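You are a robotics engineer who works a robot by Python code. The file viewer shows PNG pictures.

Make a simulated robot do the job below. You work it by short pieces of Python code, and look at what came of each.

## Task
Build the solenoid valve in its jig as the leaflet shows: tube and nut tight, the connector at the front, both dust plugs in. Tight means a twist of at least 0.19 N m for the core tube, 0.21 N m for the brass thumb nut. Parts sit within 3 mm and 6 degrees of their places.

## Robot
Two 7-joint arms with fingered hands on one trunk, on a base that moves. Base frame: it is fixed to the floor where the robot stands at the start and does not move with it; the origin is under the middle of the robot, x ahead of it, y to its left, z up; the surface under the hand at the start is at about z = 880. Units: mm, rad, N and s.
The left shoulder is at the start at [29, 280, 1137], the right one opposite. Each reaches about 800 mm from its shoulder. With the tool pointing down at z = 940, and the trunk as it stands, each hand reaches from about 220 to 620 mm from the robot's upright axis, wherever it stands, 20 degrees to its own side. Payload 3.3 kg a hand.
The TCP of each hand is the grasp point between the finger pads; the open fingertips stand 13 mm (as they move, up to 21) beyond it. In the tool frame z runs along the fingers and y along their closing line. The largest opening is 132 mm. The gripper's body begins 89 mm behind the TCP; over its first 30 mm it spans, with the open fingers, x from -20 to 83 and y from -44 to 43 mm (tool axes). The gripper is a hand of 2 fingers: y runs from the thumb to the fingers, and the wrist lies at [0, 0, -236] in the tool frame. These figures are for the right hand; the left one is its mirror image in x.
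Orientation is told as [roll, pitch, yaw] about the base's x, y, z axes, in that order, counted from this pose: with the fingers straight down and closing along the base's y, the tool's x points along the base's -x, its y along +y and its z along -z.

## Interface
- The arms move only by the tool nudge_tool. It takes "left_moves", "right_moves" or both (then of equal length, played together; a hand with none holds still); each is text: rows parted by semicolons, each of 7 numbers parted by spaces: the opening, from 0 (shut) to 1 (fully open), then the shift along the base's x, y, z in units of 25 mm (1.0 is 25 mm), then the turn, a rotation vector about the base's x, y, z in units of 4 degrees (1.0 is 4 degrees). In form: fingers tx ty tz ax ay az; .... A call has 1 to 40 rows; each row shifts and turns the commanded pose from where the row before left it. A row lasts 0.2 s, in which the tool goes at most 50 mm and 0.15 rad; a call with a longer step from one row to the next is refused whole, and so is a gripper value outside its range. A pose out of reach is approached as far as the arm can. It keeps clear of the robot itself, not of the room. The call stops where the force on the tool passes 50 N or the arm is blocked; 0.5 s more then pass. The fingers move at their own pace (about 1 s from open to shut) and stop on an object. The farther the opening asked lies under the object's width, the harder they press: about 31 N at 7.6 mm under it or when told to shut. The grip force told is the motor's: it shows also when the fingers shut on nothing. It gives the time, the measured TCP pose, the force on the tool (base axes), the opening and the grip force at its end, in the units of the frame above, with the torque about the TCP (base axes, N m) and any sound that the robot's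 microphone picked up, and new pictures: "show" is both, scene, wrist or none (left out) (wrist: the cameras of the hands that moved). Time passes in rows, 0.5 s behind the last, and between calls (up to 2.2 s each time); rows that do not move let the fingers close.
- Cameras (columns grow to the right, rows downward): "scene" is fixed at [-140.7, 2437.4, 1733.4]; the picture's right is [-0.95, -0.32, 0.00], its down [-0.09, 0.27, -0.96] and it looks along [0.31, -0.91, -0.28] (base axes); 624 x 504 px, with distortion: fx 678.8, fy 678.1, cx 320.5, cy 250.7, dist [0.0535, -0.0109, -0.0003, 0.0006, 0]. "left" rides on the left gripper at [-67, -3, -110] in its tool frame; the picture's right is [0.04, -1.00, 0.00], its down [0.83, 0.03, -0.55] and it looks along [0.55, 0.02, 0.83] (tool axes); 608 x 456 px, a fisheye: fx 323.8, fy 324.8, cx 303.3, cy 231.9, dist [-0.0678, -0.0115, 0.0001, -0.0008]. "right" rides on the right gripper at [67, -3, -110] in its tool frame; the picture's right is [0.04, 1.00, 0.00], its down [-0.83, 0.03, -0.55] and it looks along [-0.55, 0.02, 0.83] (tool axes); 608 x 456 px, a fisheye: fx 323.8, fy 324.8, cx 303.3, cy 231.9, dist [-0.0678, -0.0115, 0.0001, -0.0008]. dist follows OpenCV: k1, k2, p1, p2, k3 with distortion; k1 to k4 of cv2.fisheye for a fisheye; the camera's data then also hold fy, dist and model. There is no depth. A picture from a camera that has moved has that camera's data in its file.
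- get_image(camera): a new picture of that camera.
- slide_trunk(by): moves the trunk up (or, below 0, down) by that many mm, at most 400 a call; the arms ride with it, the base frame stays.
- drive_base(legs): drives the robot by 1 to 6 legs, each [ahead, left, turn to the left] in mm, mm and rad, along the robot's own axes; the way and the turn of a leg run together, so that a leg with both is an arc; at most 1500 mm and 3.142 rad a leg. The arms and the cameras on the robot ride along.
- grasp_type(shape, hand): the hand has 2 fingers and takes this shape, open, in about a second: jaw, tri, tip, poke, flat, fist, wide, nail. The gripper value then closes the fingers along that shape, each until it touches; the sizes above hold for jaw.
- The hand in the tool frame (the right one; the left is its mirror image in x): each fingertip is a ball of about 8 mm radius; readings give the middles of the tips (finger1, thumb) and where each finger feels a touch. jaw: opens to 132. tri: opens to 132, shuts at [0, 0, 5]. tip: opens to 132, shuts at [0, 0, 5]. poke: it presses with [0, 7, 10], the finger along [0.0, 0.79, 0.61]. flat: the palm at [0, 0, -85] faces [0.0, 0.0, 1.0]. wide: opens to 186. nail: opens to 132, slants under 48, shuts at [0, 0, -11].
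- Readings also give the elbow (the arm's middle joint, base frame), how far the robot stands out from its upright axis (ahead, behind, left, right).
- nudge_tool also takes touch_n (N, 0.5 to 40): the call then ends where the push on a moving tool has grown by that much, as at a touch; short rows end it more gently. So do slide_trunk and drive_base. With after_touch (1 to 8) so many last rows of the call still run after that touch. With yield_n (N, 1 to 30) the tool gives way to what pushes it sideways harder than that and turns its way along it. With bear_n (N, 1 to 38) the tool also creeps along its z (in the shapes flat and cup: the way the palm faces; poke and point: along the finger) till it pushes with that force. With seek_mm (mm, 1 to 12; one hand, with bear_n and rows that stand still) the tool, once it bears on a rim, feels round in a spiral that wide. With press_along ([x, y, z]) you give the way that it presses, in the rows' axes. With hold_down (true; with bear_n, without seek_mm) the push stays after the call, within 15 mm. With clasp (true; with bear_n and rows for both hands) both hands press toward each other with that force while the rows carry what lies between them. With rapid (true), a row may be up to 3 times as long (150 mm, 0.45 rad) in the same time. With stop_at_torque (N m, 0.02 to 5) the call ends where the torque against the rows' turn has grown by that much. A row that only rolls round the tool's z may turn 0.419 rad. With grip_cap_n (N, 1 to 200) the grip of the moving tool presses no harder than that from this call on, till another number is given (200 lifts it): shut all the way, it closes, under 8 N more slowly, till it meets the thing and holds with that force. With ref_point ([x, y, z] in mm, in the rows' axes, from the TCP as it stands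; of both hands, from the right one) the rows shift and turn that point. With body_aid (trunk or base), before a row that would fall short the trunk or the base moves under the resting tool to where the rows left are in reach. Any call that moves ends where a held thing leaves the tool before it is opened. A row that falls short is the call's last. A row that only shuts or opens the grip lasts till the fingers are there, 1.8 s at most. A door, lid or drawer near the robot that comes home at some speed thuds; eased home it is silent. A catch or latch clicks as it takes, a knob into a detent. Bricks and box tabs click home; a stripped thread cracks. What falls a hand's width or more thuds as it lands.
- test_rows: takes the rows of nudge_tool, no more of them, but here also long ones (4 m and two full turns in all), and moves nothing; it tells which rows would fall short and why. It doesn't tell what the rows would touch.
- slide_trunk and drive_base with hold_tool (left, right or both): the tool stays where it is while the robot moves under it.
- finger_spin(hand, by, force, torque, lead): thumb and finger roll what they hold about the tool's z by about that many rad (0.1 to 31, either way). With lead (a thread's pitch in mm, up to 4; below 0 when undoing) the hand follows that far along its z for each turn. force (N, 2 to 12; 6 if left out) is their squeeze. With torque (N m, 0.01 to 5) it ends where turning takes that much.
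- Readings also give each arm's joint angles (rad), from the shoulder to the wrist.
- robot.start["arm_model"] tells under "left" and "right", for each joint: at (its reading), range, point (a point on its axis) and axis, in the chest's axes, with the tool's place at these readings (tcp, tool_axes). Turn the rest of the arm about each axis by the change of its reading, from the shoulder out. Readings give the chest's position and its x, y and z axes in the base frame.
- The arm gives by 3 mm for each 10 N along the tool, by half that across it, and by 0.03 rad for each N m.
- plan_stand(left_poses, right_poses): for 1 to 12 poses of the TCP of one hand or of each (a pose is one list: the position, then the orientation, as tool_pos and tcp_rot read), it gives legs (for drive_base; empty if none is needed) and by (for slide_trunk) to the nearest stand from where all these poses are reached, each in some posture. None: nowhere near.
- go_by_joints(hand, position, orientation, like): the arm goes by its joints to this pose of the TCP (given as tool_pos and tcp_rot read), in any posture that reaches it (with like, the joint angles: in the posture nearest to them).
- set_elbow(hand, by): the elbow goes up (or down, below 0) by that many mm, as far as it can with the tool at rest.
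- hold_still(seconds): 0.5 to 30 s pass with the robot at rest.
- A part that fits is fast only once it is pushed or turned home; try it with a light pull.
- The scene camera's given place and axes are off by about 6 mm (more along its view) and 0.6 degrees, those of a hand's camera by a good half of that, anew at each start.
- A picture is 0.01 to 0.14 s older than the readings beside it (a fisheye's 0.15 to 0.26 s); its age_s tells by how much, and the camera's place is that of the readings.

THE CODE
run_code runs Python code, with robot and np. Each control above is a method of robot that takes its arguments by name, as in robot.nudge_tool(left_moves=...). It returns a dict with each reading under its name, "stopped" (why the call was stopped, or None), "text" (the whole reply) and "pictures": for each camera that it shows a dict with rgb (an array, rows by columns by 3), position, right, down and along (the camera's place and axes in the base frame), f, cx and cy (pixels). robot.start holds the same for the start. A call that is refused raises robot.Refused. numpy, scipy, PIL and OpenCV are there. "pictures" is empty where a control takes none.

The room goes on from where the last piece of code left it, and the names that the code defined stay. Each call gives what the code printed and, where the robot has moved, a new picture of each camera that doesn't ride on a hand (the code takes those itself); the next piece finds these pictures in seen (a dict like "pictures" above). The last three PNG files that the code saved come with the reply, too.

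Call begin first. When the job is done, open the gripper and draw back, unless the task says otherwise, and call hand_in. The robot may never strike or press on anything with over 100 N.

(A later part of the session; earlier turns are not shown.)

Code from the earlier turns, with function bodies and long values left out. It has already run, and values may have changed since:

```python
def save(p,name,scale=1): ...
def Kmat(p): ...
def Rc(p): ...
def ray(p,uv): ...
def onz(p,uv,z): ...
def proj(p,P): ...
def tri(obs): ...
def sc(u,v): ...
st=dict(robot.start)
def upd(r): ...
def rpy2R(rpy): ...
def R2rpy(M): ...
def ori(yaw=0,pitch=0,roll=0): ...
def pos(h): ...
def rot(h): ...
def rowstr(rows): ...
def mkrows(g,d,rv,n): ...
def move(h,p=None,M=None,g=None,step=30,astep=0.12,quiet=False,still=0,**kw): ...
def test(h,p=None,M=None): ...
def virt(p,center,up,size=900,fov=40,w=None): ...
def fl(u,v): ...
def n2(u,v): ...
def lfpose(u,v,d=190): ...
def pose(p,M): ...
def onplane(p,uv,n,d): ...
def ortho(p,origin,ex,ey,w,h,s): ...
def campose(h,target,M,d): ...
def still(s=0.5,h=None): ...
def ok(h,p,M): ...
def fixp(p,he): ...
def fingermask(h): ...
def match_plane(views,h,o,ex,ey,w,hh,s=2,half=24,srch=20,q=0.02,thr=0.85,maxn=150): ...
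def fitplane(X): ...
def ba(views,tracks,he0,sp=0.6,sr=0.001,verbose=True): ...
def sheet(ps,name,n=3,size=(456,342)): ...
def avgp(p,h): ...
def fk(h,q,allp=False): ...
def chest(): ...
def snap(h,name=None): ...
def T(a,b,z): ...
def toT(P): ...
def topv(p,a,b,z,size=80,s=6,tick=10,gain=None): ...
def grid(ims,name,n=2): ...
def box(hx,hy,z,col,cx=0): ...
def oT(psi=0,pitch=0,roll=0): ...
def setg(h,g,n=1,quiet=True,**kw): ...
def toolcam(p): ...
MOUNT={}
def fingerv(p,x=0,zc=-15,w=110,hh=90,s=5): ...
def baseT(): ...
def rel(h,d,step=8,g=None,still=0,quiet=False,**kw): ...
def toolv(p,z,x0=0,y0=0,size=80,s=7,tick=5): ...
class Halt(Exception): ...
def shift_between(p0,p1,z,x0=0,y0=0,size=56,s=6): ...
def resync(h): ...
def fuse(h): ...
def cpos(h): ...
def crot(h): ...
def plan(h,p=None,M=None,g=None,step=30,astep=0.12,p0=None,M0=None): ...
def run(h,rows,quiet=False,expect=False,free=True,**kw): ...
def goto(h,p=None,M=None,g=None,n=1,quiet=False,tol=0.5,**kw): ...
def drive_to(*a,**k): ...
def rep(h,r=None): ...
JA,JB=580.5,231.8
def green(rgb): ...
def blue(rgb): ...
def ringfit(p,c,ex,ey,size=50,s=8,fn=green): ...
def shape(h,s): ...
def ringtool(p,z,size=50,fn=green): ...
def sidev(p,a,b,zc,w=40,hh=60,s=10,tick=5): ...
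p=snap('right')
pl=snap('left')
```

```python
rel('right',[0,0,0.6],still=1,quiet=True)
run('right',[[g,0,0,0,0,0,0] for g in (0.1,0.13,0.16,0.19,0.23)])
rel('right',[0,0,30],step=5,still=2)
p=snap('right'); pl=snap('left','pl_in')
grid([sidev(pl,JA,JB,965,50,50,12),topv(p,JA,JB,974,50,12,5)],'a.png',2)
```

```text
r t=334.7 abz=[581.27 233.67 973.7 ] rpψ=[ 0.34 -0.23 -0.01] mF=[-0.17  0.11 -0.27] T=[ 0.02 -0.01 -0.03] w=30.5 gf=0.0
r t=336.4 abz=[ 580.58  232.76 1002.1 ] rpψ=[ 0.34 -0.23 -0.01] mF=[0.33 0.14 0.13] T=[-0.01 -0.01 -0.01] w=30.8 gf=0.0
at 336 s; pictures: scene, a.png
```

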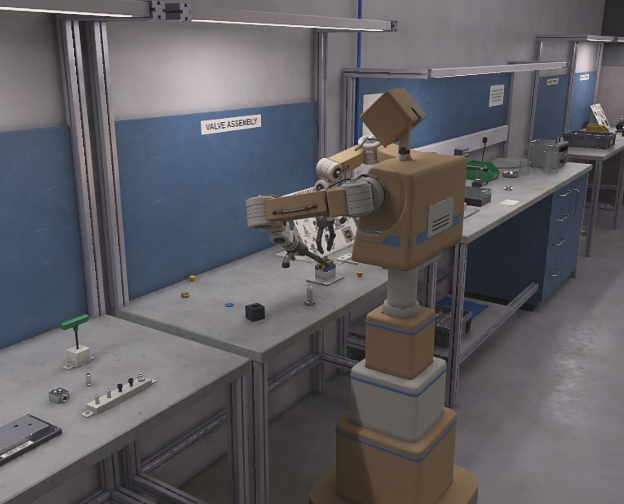

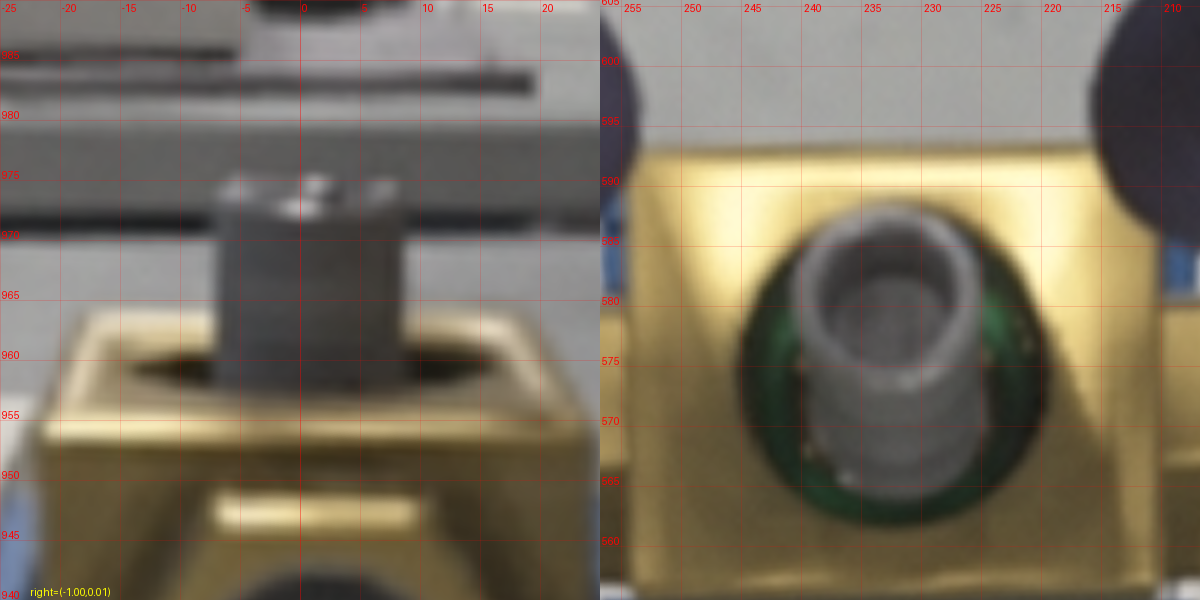

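```python
move('right',T(600,150,1020),oT(0),quiet=True)
goto('right',T(649,-61.3,960),oT(0),g=0.17,n=0)
goto('right',T(649,-61.3,916),oT(0),step=6)
p0=snap('right'); z0=pos('right')[2]
r=rel('right',[0,0,-10],step=1,touch_n=1.5,expect=True); still(0.5,'right')
p=snap('right'); z1=pos('right')[2]
grid([toolv(p0,z0-909,size=50,s=12),toolv(p,z1-909,size=50,s=12),toolv(p,13.5,size=50,s=12)],'a.png',3)
```

```text
r t=340.5 abz=[647.98 -62.9  959.9 ] rpψ=[-0.23 -0.06 -0.01] mF=[ 0.1  -0.04  0.09] T=[ 0.01 -0.02  0.03] w=21.4 gf=0.0
r t=342.6 abz=[648.4  -60.93 916.4 ] rpψ=[-0.11  0.    0.1 ] mF=[-0.25 -0.45 -0.11] T=[0.   0.02 0.  ] w=21.4 gf=0.0
r t=345.0 abz=[647.92 -61.88 908.2 ] rpψ=[-0.11  0.    0.1 ] F=[-0.4  0.1  0.6] T=[-0.01 -0.01  0.  ] w=22.3 gf=0.1 STOP: stopped in row 9 (right hand): the force on the tool changed by as much as was asked; the commanded pose now lies on the row's line, as far along as the tool got
r t=345.5 abz=[647.94 -61.97 908.2 ] rpψ=[-0.11  0.   -0.01] mF=[0.05 0.62 0.26] T=[-0.02  0.01  0.  ] w=22.4 gf=0.0
at 345 s; pictures: scene, a.png
```

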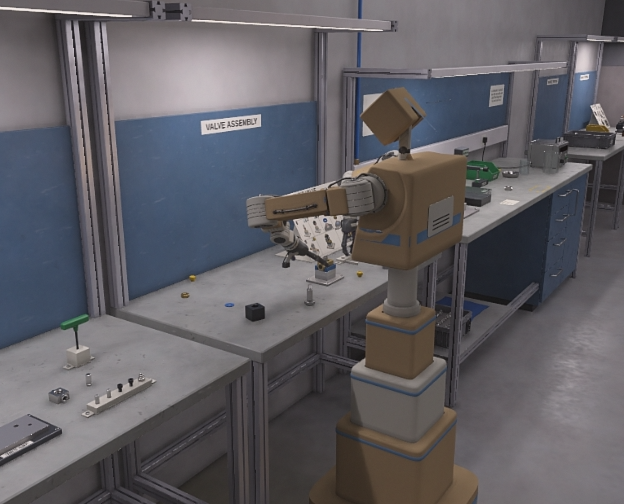

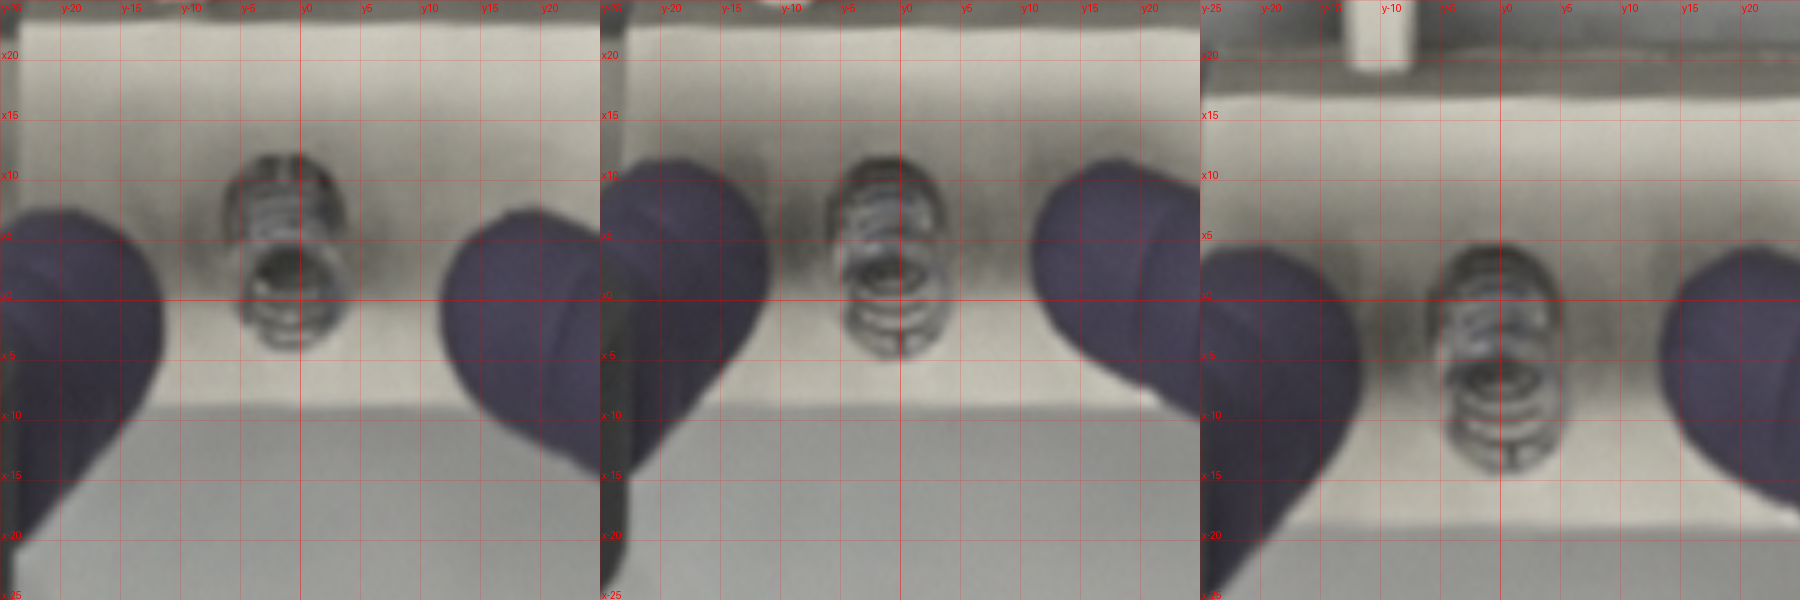

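```python
rel('right',[0.6,0,0.6],still=2)
p0=snap('right'); z1=pos('right')[2]
run('right',[[0,0,0,0,0,0,0]]*6,grip_cap_n=6); print(st['right_fingertips'])
p1=snap('right')
rel('right',[0,0,18],step=2,still=2); p2=snap('right')
grid([toolv(p,z1-909,size=50,s=12) for p in (p0,p1,p2)],'a.png',3)
```

```text
r t=346.1 abz=[649.49 -61.16 906.8 ] rpψ=[-0.11  0.   -0.01] mF=[ 0.06 -0.15 -0.15] T=[-0.02 -0.01  0.03] w=22.5 gf=0.1
r t=348.3 abz=[650.49 -61.42 909.7 ] rpψ=[-0.11  0.   -0.01] mF=[0.13 0.04 0.09] T=[-0.05  0.03 -0.02] w=7.9 gf=2.8 {'right_touch': [[1.4, 5.2, 4.6], [0.2, -5.2, 5.1]]}
[[0.2, 11.4, 4.4], [0.4, -10.9, 4.0]]
r t=350.6 abz=[649.32 -61.72 927.4 ] rpψ=[-0.11  0.   -0.01] mF=[ 0.09 -0.06 -0.38] T=[-0.    0.04  0.  ] w=7.9 gf=3.3 {'right_touch': [[1.3, 5.1, 5.1], [1.5, -4.4, 4.1]]}
at 351 s; pictures: scene, a.png
```

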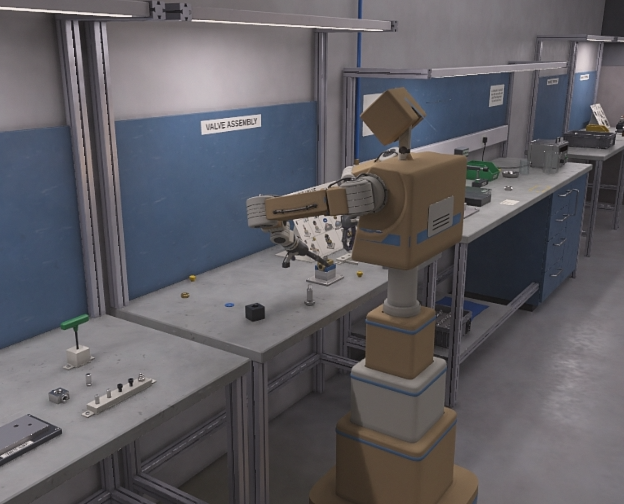

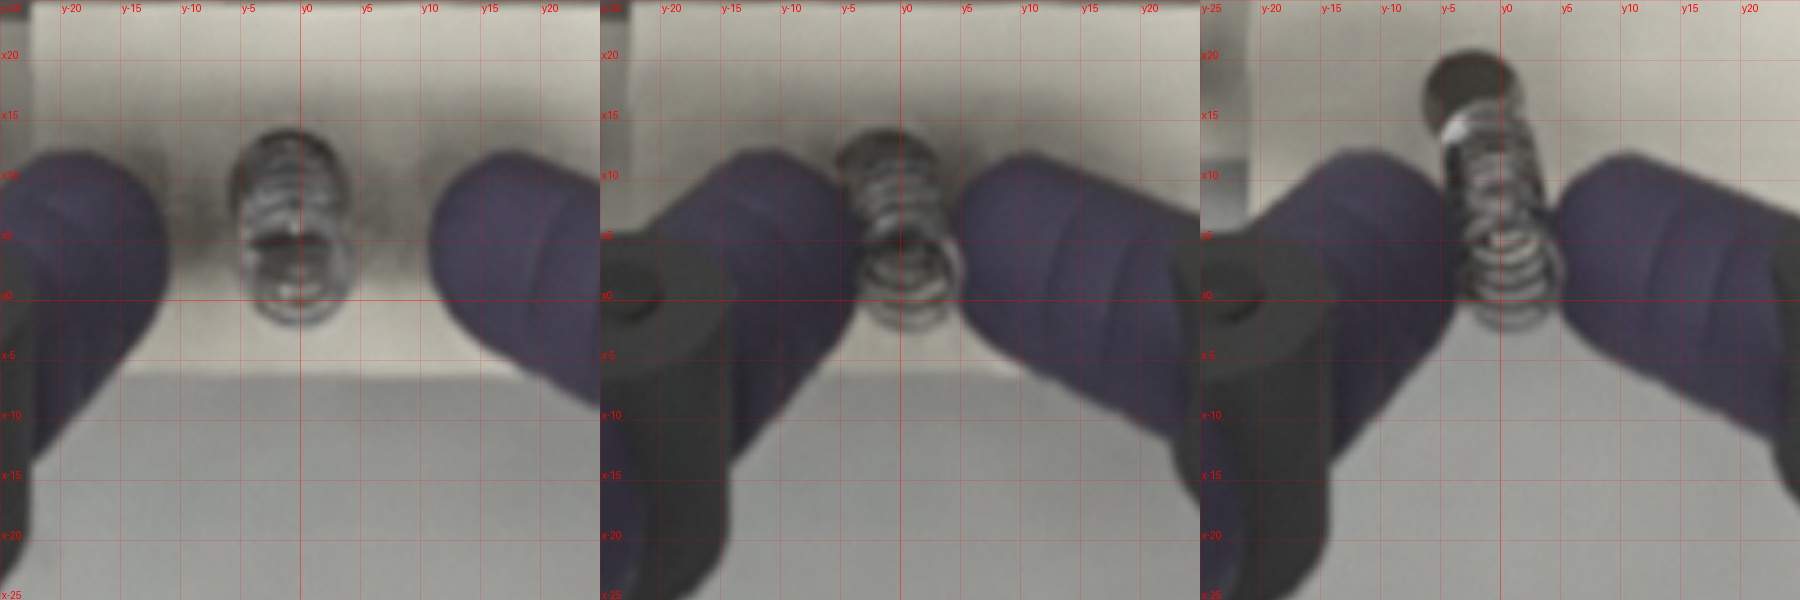

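```python
move('right',T(640,-40,1010),oT(0),step=7,quiet=True)
goto('right',T(JA+1.3,JB+0.5,1006),oT(0),step=9)
p=snap('right'); pl=snap('left')
grid([sidev(pl,JA,JB,985,50,50,14),toolv(p,24,size=50,s=14)],'a.png')
```

```text
r t=361.7 abz=[ 582.18  232.15 1006.7 ] rpψ=[-0.23  0.   -0.01] mF=[-0.18  0.08  0.06] T=[-0.01  0.02  0.03] w=7.3 gf=3.0 {'right_touch': [[0.4, 6.0, 5.2], [1.4, -4.3, 4.7]]}
at 362 s; pictures: scene, a.png
```

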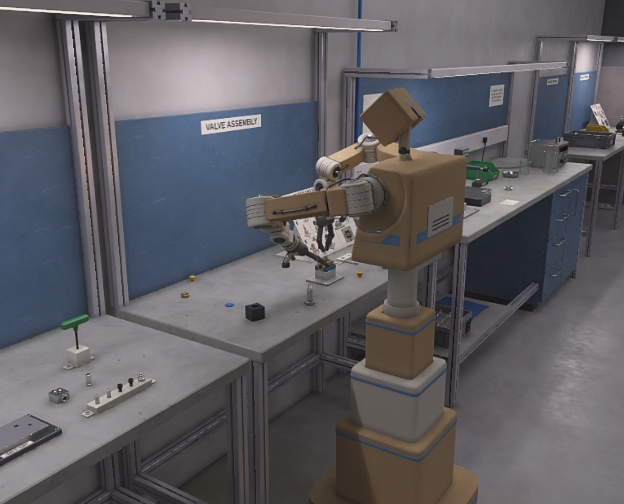

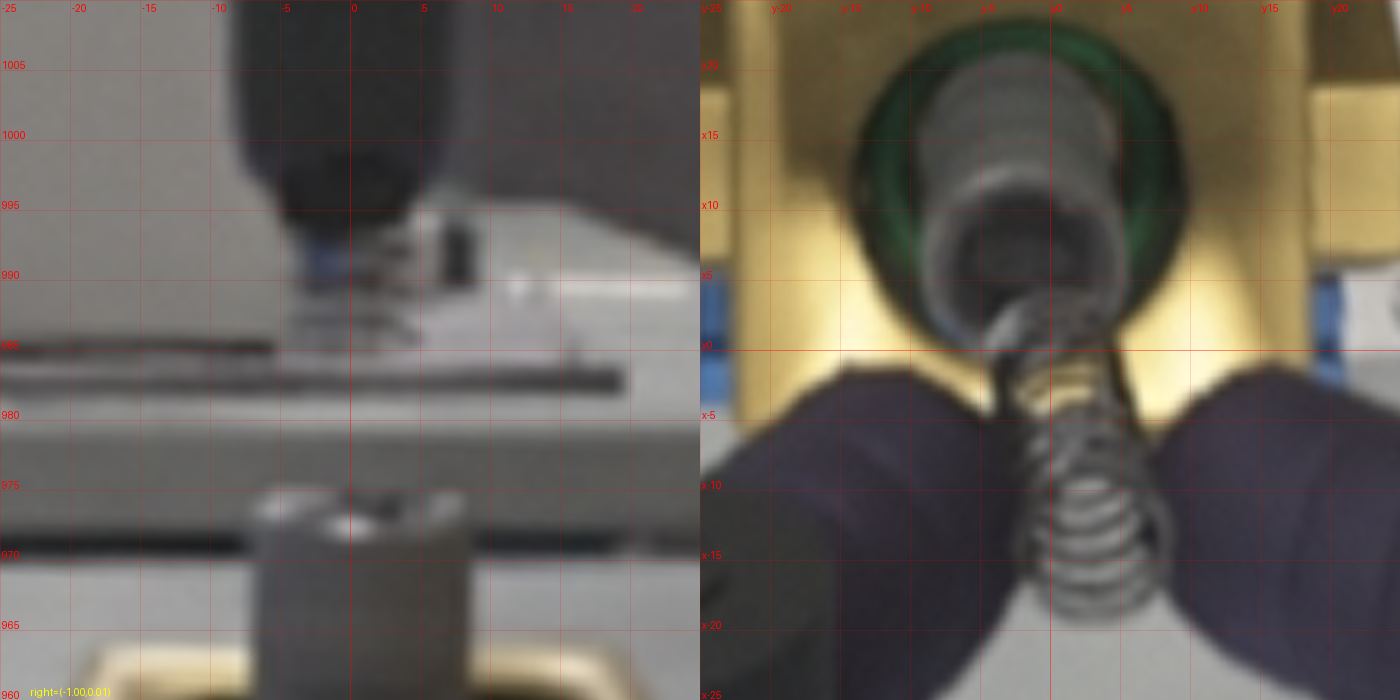

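```python
rel('right',[-0.5,-1.6,-8],step=2,still=2)
p=snap('right'); pl=snap('left')
grid([sidev(pl,JA,JB,980,40,40,14),toolv(p,21.5,size=40,s=14),toolv(p,pos('right')[2]-974.3,size=40,s=14)],'a.png',3)
```

```text
r t=363.2 abz=[581.3  230.37 999.3 ] rpψ=[-0.23  0.   -0.01] mF=[-0.44 -0.05 -0.23] T=[-0.02 -0.04  0.  ] w=7.3 gf=3.1 {'right_touch': [[1.3, 6.2, 4.9], [0.6, -3.6, 4.7]]}
at 363 s; pictures: scene, a.png
```

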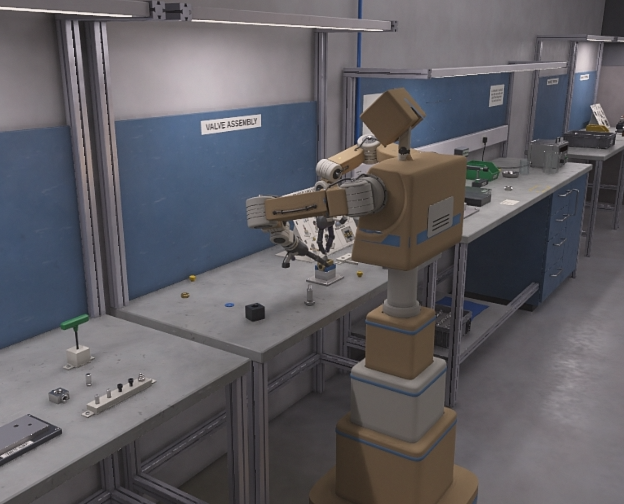

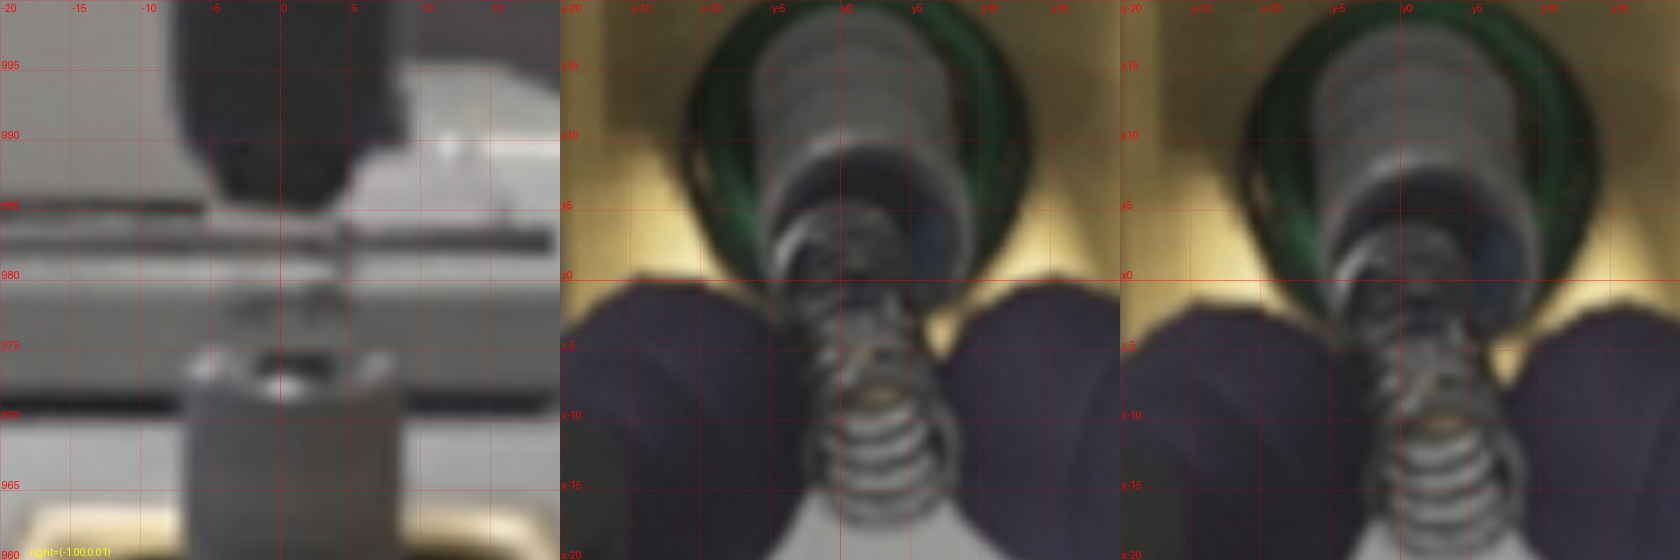

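```python
def look_spring():
    p=snap('right'); pl=snap('left'); print('cam',toT(p['position']-p['R']@MOUNT['right'][0]),'cmd',toT(cpos('right')))
    return [sidev(pl,JA,JB,980,40,40,12),toolv(p,pos('right')[2]-974.3,size=40,s=12)]
ims=look_spring()
rel('right',[0,1.3,-1],step=2,still=4); ims+=look_spring()
grid(ims,'a.png',2)
```

```text
cam [581.36 229.96 999.34] cmd [581.3  230.63 998.26]
r t=364.3 abz=[581.82 232.36 998.7 ] rpψ=[-0.23  0.    0.1 ] mF=[-0.12  0.13 -0.08] T=[-0.    0.01  0.01] w=7.3 gf=3.7 {'right_touch': [[0.7, 6.5, 4.8], [1.8, -3.8, 4.8]]}
cam [582.02 232.37 998.94] cmd [581.4  232.02 997.55]
at 364 s; pictures: scene, a.png
```

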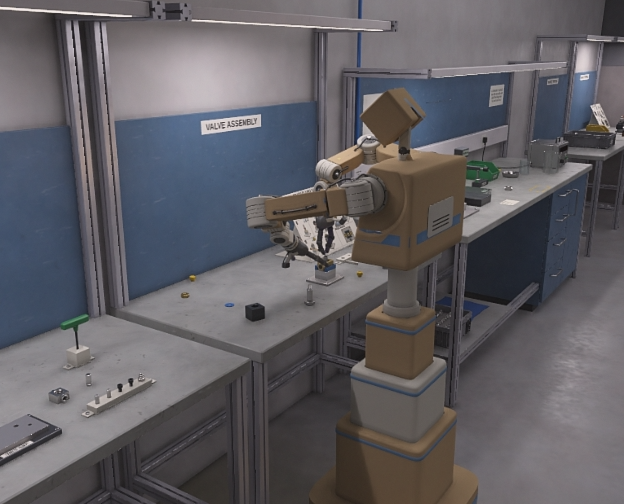

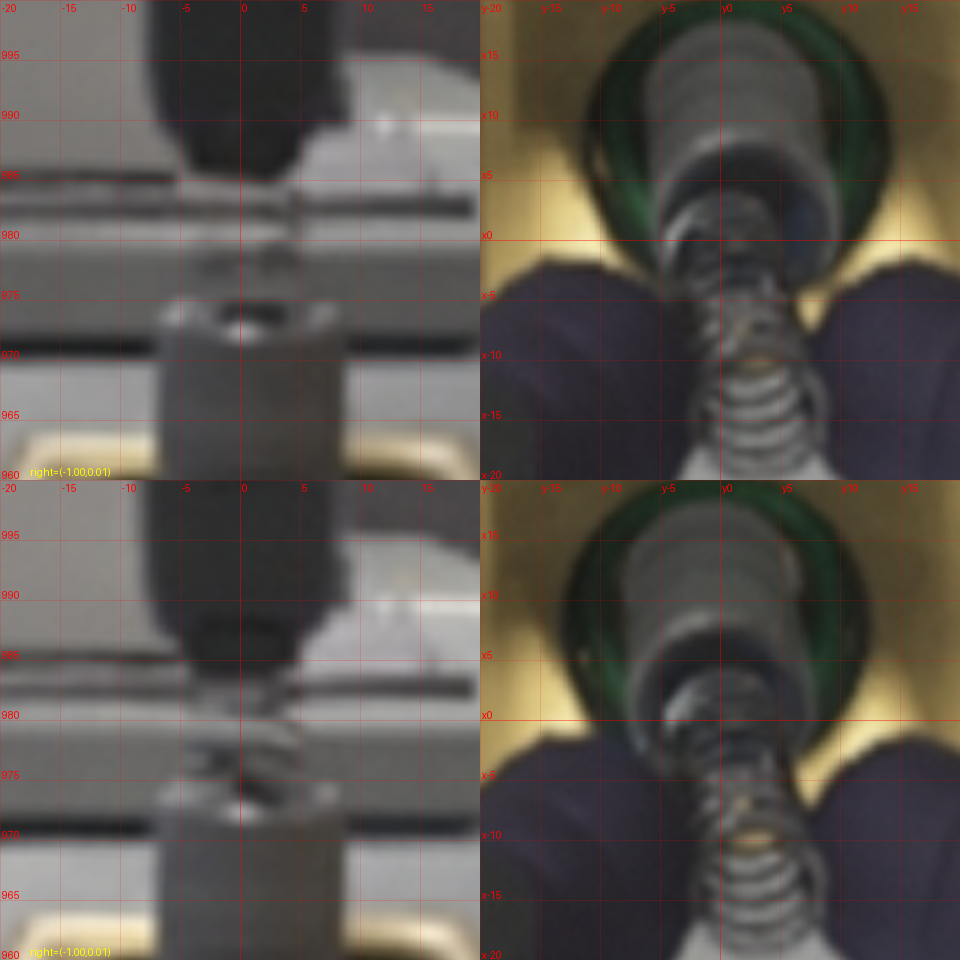

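```python
rel('right',[-0.3,0,-2],step=1,still=3); ims=look_spring()
rel('right',[0,0,-2.5],step=1,still=3); ims+=look_spring()
grid(ims,'a.png',2)
```

```text
r t=365.6 abz=[581.67 232.12 996.  ] rpψ=[-0.23  0.    0.1 ] mF=[ 0.12 -0.14 -0.1 ] T=[0.01 0.02 0.04] w=7.3 gf=2.7 {'right_touch': [[1.4, 6.2, 5.2], [0.6, -3.8, 5.3]]}
cam [581.85 232.43 996.29] cmd [581.1  232.02 995.55]
r t=366.9 abz=[581.83 233.09 992.4 ] rpψ=[-0.23  0.    0.1 ] mF=[-0.1   0.05  0.13] T=[0.   0.02 0.01] w=7.3 gf=3.0 {'right_touch': [[1.1, 6.3, 4.6], [1.0, -4.2, 4.9]]}
cam [581.67 233.52 992.74] cmd [581.25 232.23 992.92]
at 367 s; pictures: scene, a.png
```

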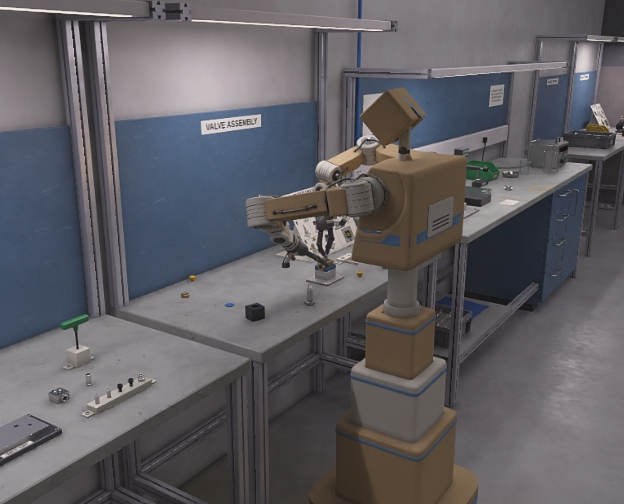

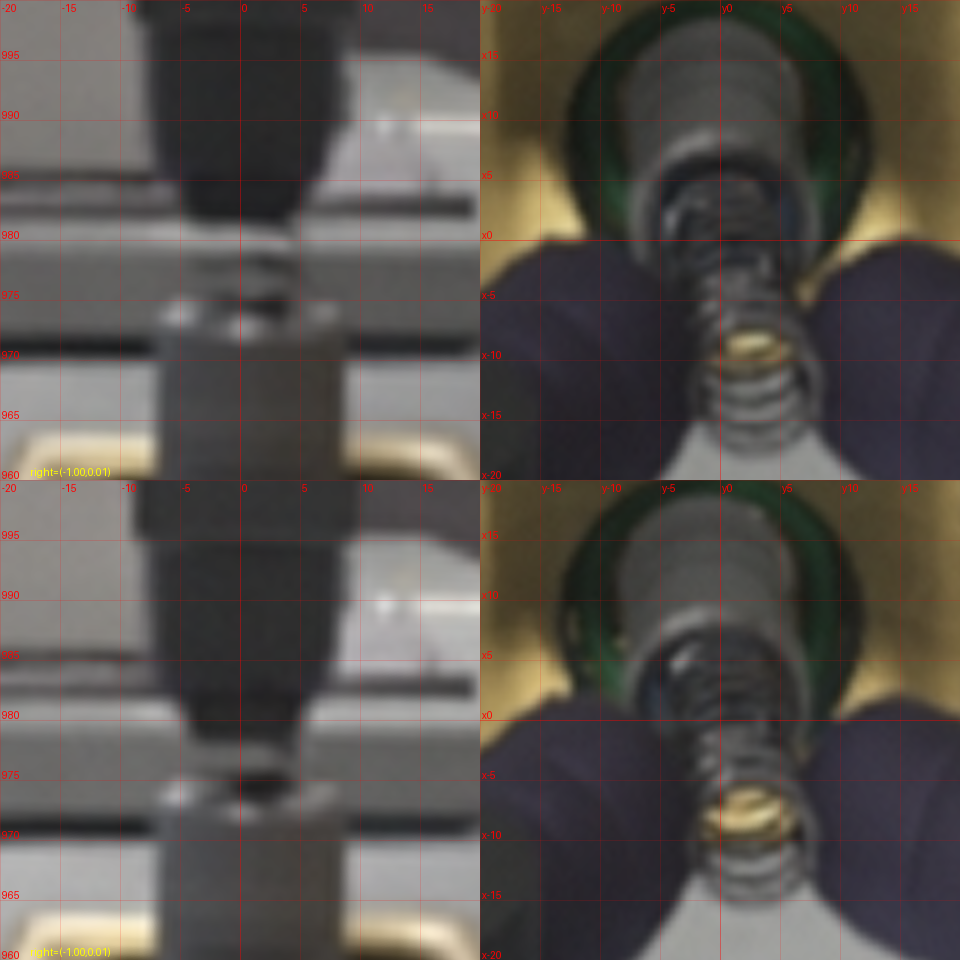

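```python
rel('right',[-0.2,-0.6,-4],step=1,still=3); ims=look_spring()
run('right',[[g,0,0,0,0,0,0] for g in (0.07,0.1,0.13,0.17)])
rel('right',[0,0,25],step=4,still=2); ims+=look_spring()
grid(ims,'a.png',2)
```

```text
r t=368.6 abz=[581.1  231.55 988.5 ] rpψ=[-0.23  0.    0.1 ] mF=[0.2  0.23 0.31] T=[-0.01  0.02  0.03] w=7.3 gf=3.1 {'right_touch': [[1.2, 6.5, 4.9], [1.4, -3.8, 4.5]]}
cam [581.26 232.12 989.19] cmd [581.06 231.62 988.83]
r t=370.2 abz=[581.02 231.43 988.5 ] rpψ=[-0.23  0.   -0.01] mF=[ 0.03 -0.23 -0.03] T=[-0.01 -0.01 -0.01] w=21.6 gf=0.1
r t=372.1 abz=[ 580.26  232.37 1015.7 ] rpψ=[-0.23  0.   -0.01] mF=[-0.15  0.01 -0.25] T=[ 0.02  0.01 -0.04] w=21.7 gf=0.2
cam [ 580.66  232.21 1015.34] cmd [ 580.9   231.77 1014.21]
at 372 s; pictures: scene, a.png
```

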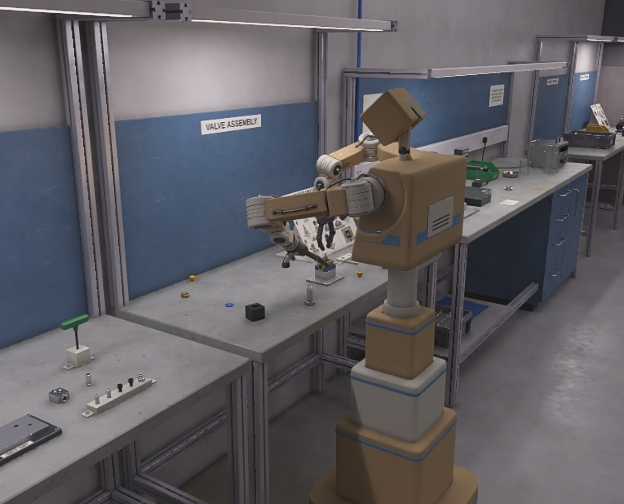

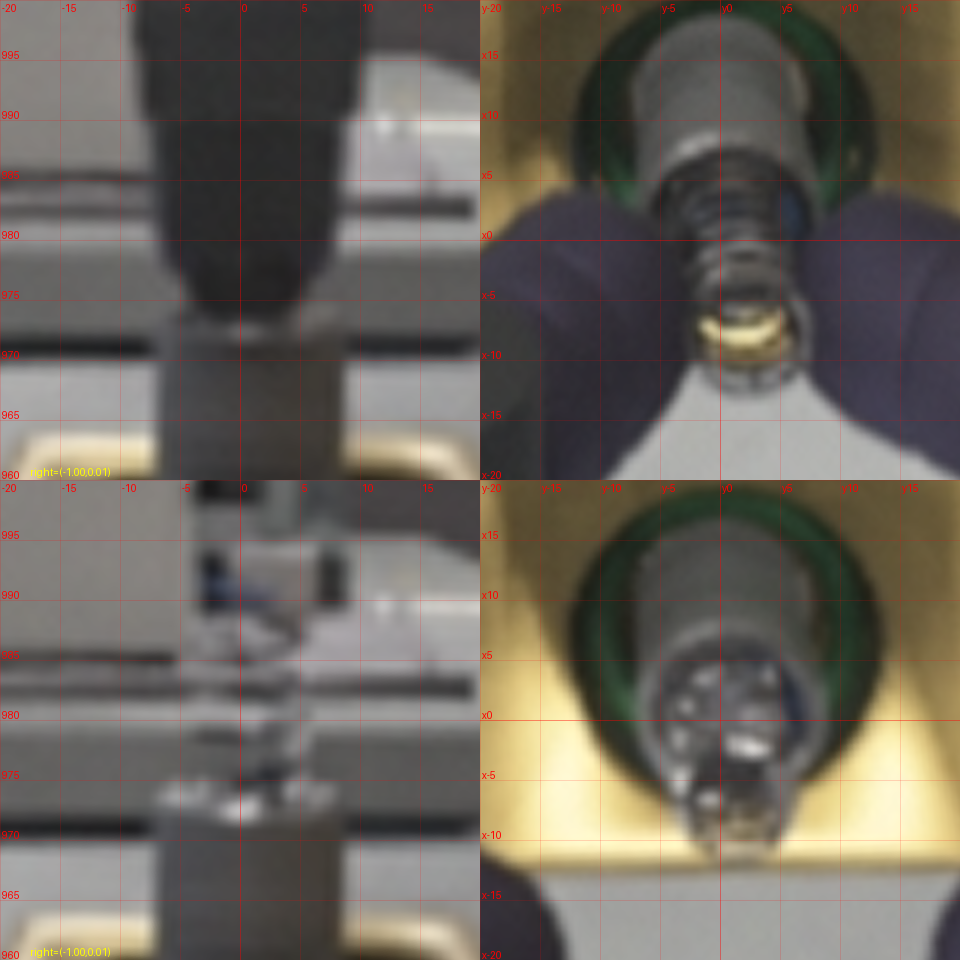

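```python
run('right',[[0.5,0,0,0,0,0,0]],grip_cap_n=200,quiet=True)
goto('right',T(520,70,1070),oT(0),n=0,g=1.0)
goto('left',T(560,400,1050),oT(90,50),n=0)
if ok('left',T(490,590,1040),oT(90,50)):
    goto('left',T(490,590,1040),oT(90,50),n=0)
    goto('left',T(485,575,965),oT(90,50),n=0)
    p=snap('left','tube_side'); grid([sidev(p,482.5,485,920,70,100,9)],'a.png',1)
```

```text
r t=375.6 abz=[ 521.03   69.79 1071.1 ] rpψ=[ 0.29 -0.06 -0.01] mF=[ 0.13 -0.13 -0.11] T=[-0.02 -0.01  0.03] w=131.0 gf=0.0
l t=377.4 abz=[ 560.53  399.39 1048.1 ] rpψ=[-0.23 49.96 89.89] mF=[-0.14  0.15 -0.01] T=[-0.01 -0.01 -0.01] w=131.8 gf=0.0
l t=379.8 abz=[ 487.44  589.92 1041.6 ] rpψ=[-0.23 49.96 89.89] mF=[-0.04  0.03  0.  ] T=[-0.01 -0.02  0.  ] w=131.8 gf=0.0
l t=380.9 abz=[484.07 574.68 964.7 ] rpψ=[-0.17 50.08 89.77] mF=[ 0.13  0.05 -0.74] T=[-0.   -0.03 -0.02] w=131.8 gf=0.2
at 381 s; pictures: scene, a.png
```

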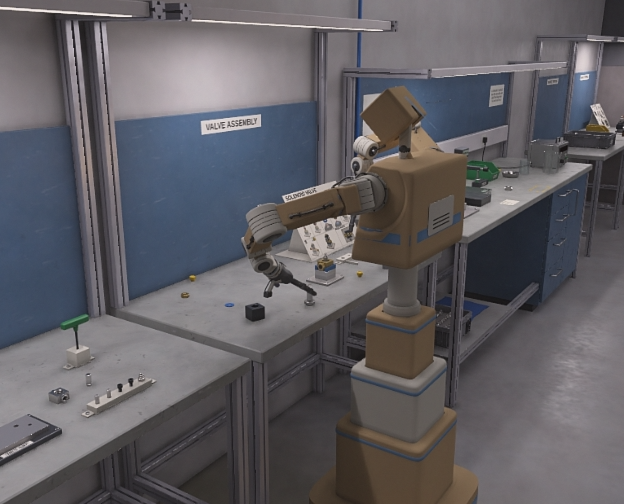

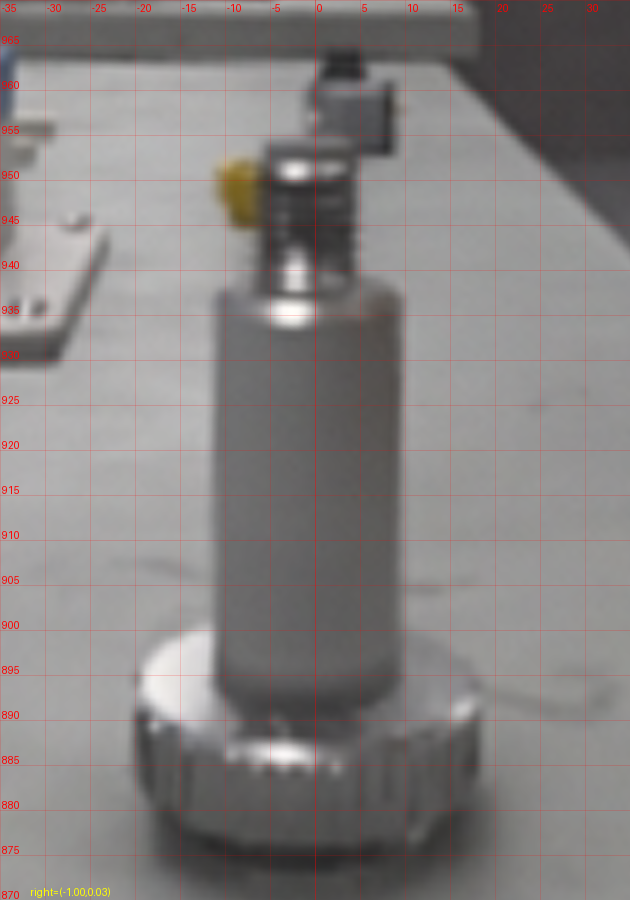

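```python
goto('left',T(490,600,1070),oT(90,30),n=0)
goto('left',T(500,640,1080),oT(90,0),n=0)
goto('right',T(500,60,1090),oT(45,0),n=0)
drive_to(175,70,0); rep('left'); rep('right')
OBSR=(T(580,112,990),oT(90,-50))
print(ok('right',T(560,60,1060),OBSR[1]),ok('right',*OBSR))
print(ok('left',T(483.5,485,1000),oT(180)))
```

```text
l t=382.3 abz=[ 487.18  599.25 1071.  ] rpψ=[-0.11 29.85 90.06] mF=[-0.1   0.48  0.54] T=[-0.    0.01 -0.02] w=131.8 gf=0.0
l t=383.9 abz=[ 500.23  638.41 1080.9 ] rpψ=[-0.17  0.17 90.  ] mF=[ 0.01  0.08 -0.17] T=[0.   0.02 0.01] w=131.8 gf=0.0
r t=385.8 abz=[ 500.2    59.71 1090.3 ] rpψ=[ 0.34  0.11 44.91] mF=[0.   0.31 0.15] T=[ 0.02 -0.06  0.02] w=131.0 gf=0.1
base [178.12  64.79   0.56] None {}
l t=389.1 abz=[ 489.83  339.95 1082.1 ] rpψ=[-0.17  0.06 90.86] F=[-0.2  0.1  0.2] T=[0.02 0.06 0.05] w=131.8 gf=0.1
r t=389.1 abz=[ 498.21 -238.11 1091.  ] rpψ=[ 0.52  0.17 45.65] F=[-0.8 -0.3 -0.8] T=[ 0.    0.   -0.03] w=131.0 gf=0.1
True True
True
at 389 s; pictures: scene
```

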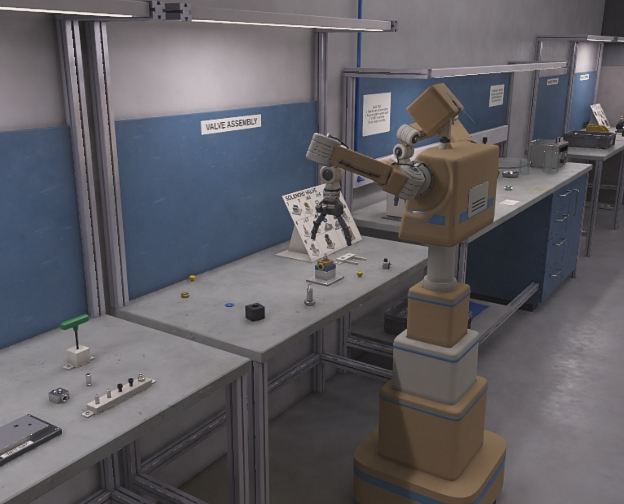

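```python
goto('left',T(483.5,485,1030),oT(180),n=0)
shape('left','tip'); setg('left',0.33,1,grip_cap_n=200)
goto('right',T(570,60,1060),OBSR[1],n=0); goto('right',*OBSR,n=0,step=15)
pr=snap('right'); save(pr,'b.png',2)
goto('left',T(483.5,485,975),oT(180),step=15); p0=snap('left'); z0=pos('left')[2]
print(st['left_joint angles'])
grid([toolv(p0,z0-952.5,size=50,s=10),toolv(p0,z0-937,size=50,s=10),toolv(p0,z0-894,size=50,s=10)],'a.png',3)
```

```text
l t=392.4 abz=[ 484.53  486.03 1029.2 ] rpψ=[  0.29  -0.11 179.84] mF=[ 0.11 -0.04 -0.38] T=[ 0.01 -0.02 -0.03] w=131.8 gf=0.2
r t=399.0 abz=[ 571.26   58.28 1060.2 ] rpψ=[ -0.52 -50.02  90.35] mF=[-0.02  0.4  -0.11] T=[-0.03  0.    0.01] w=131.0 gf=0.1
r t=400.7 abz=[578.83 111.71 989.7 ] rpψ=[ -0.4  -50.02  90.35] mF=[ 0.13 -0.06 -0.09] T=[-0.02 -0.01 -0.02] w=131.0 gf=0.1
l t=403.3 abz=[483.27 484.15 976.2 ] rpψ=[  0.11  -0.17 180.3 ] mF=[ 0.4  -0.12  0.03] T=[-0.01 -0.01  0.  ] w=42.4 gf=0.0
[1.909, 1.148, -2.18, 2.026, -1.237, -0.01, 0.829]
at 403 s; pictures: scene, b.png, a.png
```

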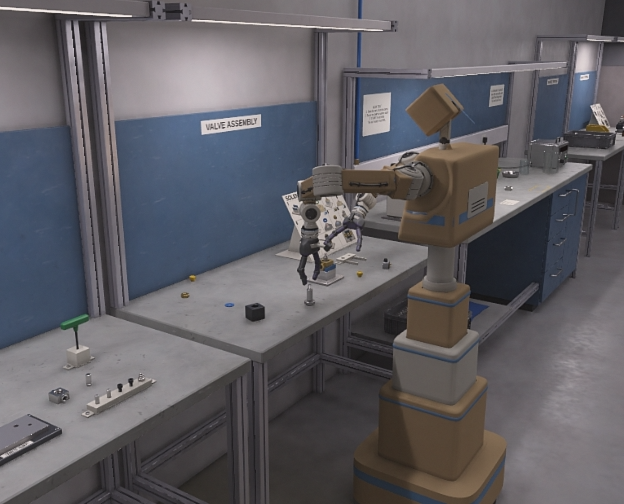

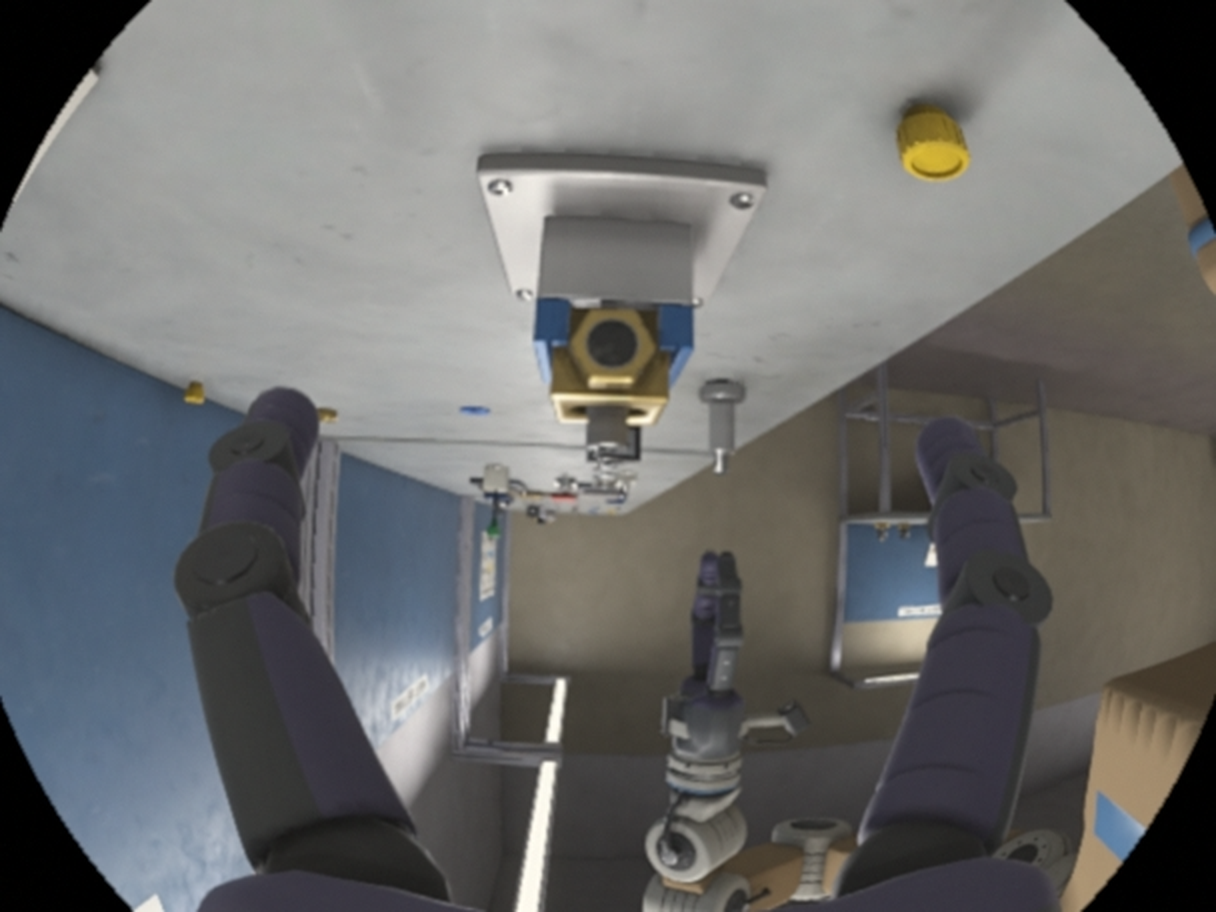

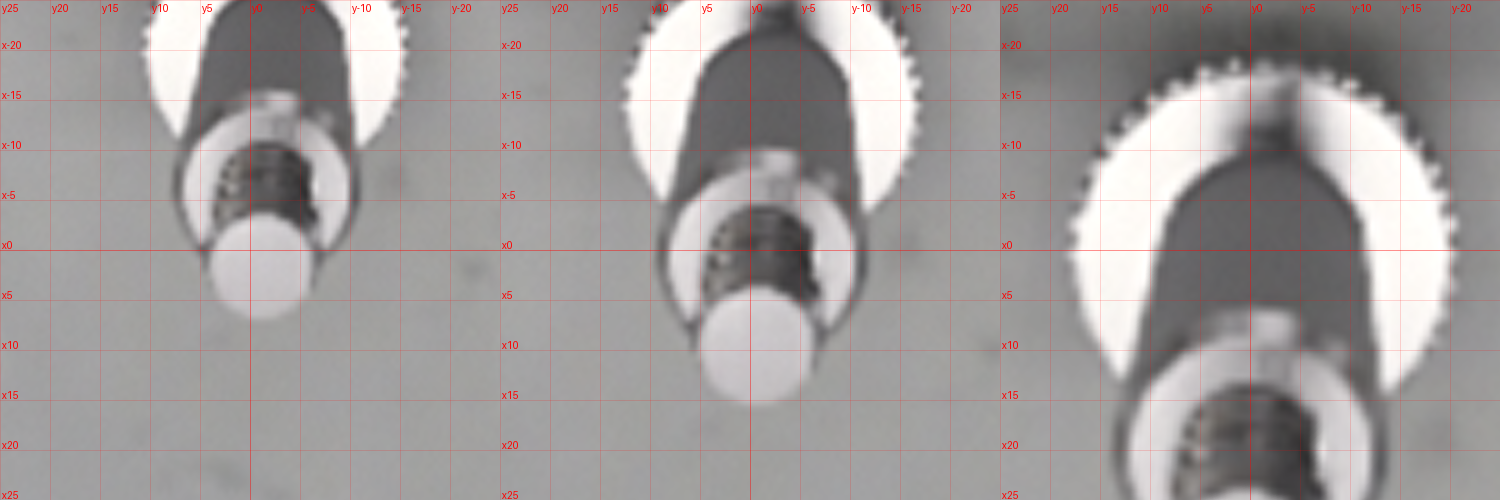

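```python
goto('left',T(484.4,484.8,930),oT(180),step=6); p0=snap('left'); z0=pos('left')[2]
grid([toolv(p0,z0-952.5,size=50,s=10),toolv(p0,z0-937,size=50,s=10),toolv(p0,z0-894,size=50,s=10)],'a.png',3)
```

```text
l t=405.4 abz=[483.9  483.28 929.5 ] rpψ=[  0.11  -0.17 180.3 ] mF=[ 0.16  0.04 -0.24] T=[ 0.03 -0.02  0.01] w=42.4 gf=0.1
at 405 s; pictures: scene, a.png
```

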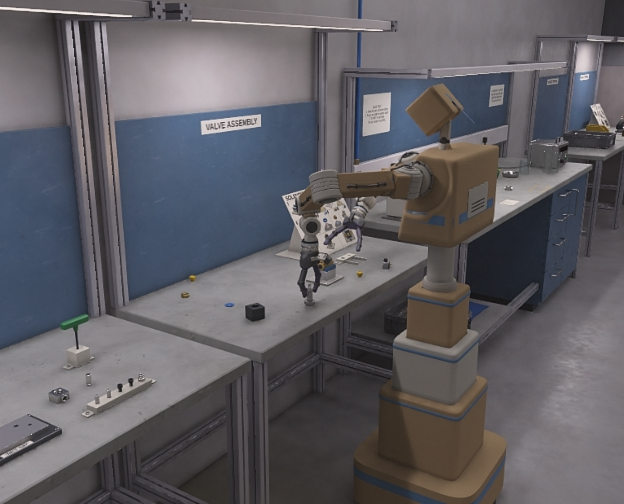

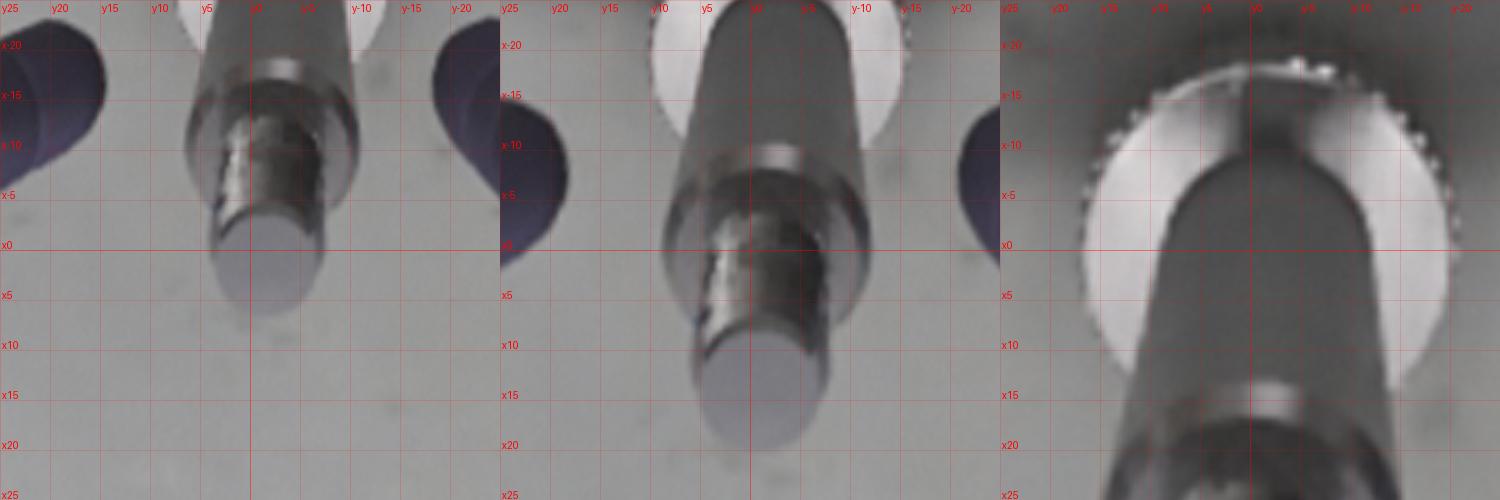

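```python
rel('left',[0.4,0.4,0],still=2)
run('left',[[g,0,0,0,0,0,0] for g in (0.27,0.22,0.18,0.14,0.1,0.05,0,0)]); print(st['left_fingertips']); z0=pos('left')[2]
rel('left',[0,0,8],step=2,still=3); p0=snap('left')
grid([toolv(p0,z0-952.5,size=50,s=10),toolv(p0,z0-937,size=50,s=10),toolv(p0,z0-894,size=50,s=10)],'a.png',3)
```

```text
l t=406.1 abz=[484.31 483.7  929.9 ] rpψ=[  0.11  -0.17 180.3 ] mF=[ 0.36  0.33 -0.06] T=[ 0.02  0.01 -0.01] w=42.4 gf=0.0
l t=408.1 abz=[484.22 483.67 929.6 ] rpψ=[  0.11  -0.17 180.3 ] mF=[-0.13 -0.1   0.05] T=[-0.01 -0.02 -0.01] w=24.3 gf=30.9 {'left_touch': [[0.3, 8.6, 2.9], [-0.1, -11.7, 2.2]]}
[[-0.4, 13.3, 3.0], [0.7, -17.2, 2.5]]
l t=409.6 abz=[484.84 484.04 937.7 ] rpψ=[  0.11  -0.17 180.3 ] mF=[ 0.02  0.29 -1.86] T=[-0.02 -0.04 -0.01] w=24.1 gf=30.8 {'left_touch': [[0.2, 9.1, 3.1], [0.9, -11.8, 1.4]]}
at 410 s; pictures: scene, a.png
```

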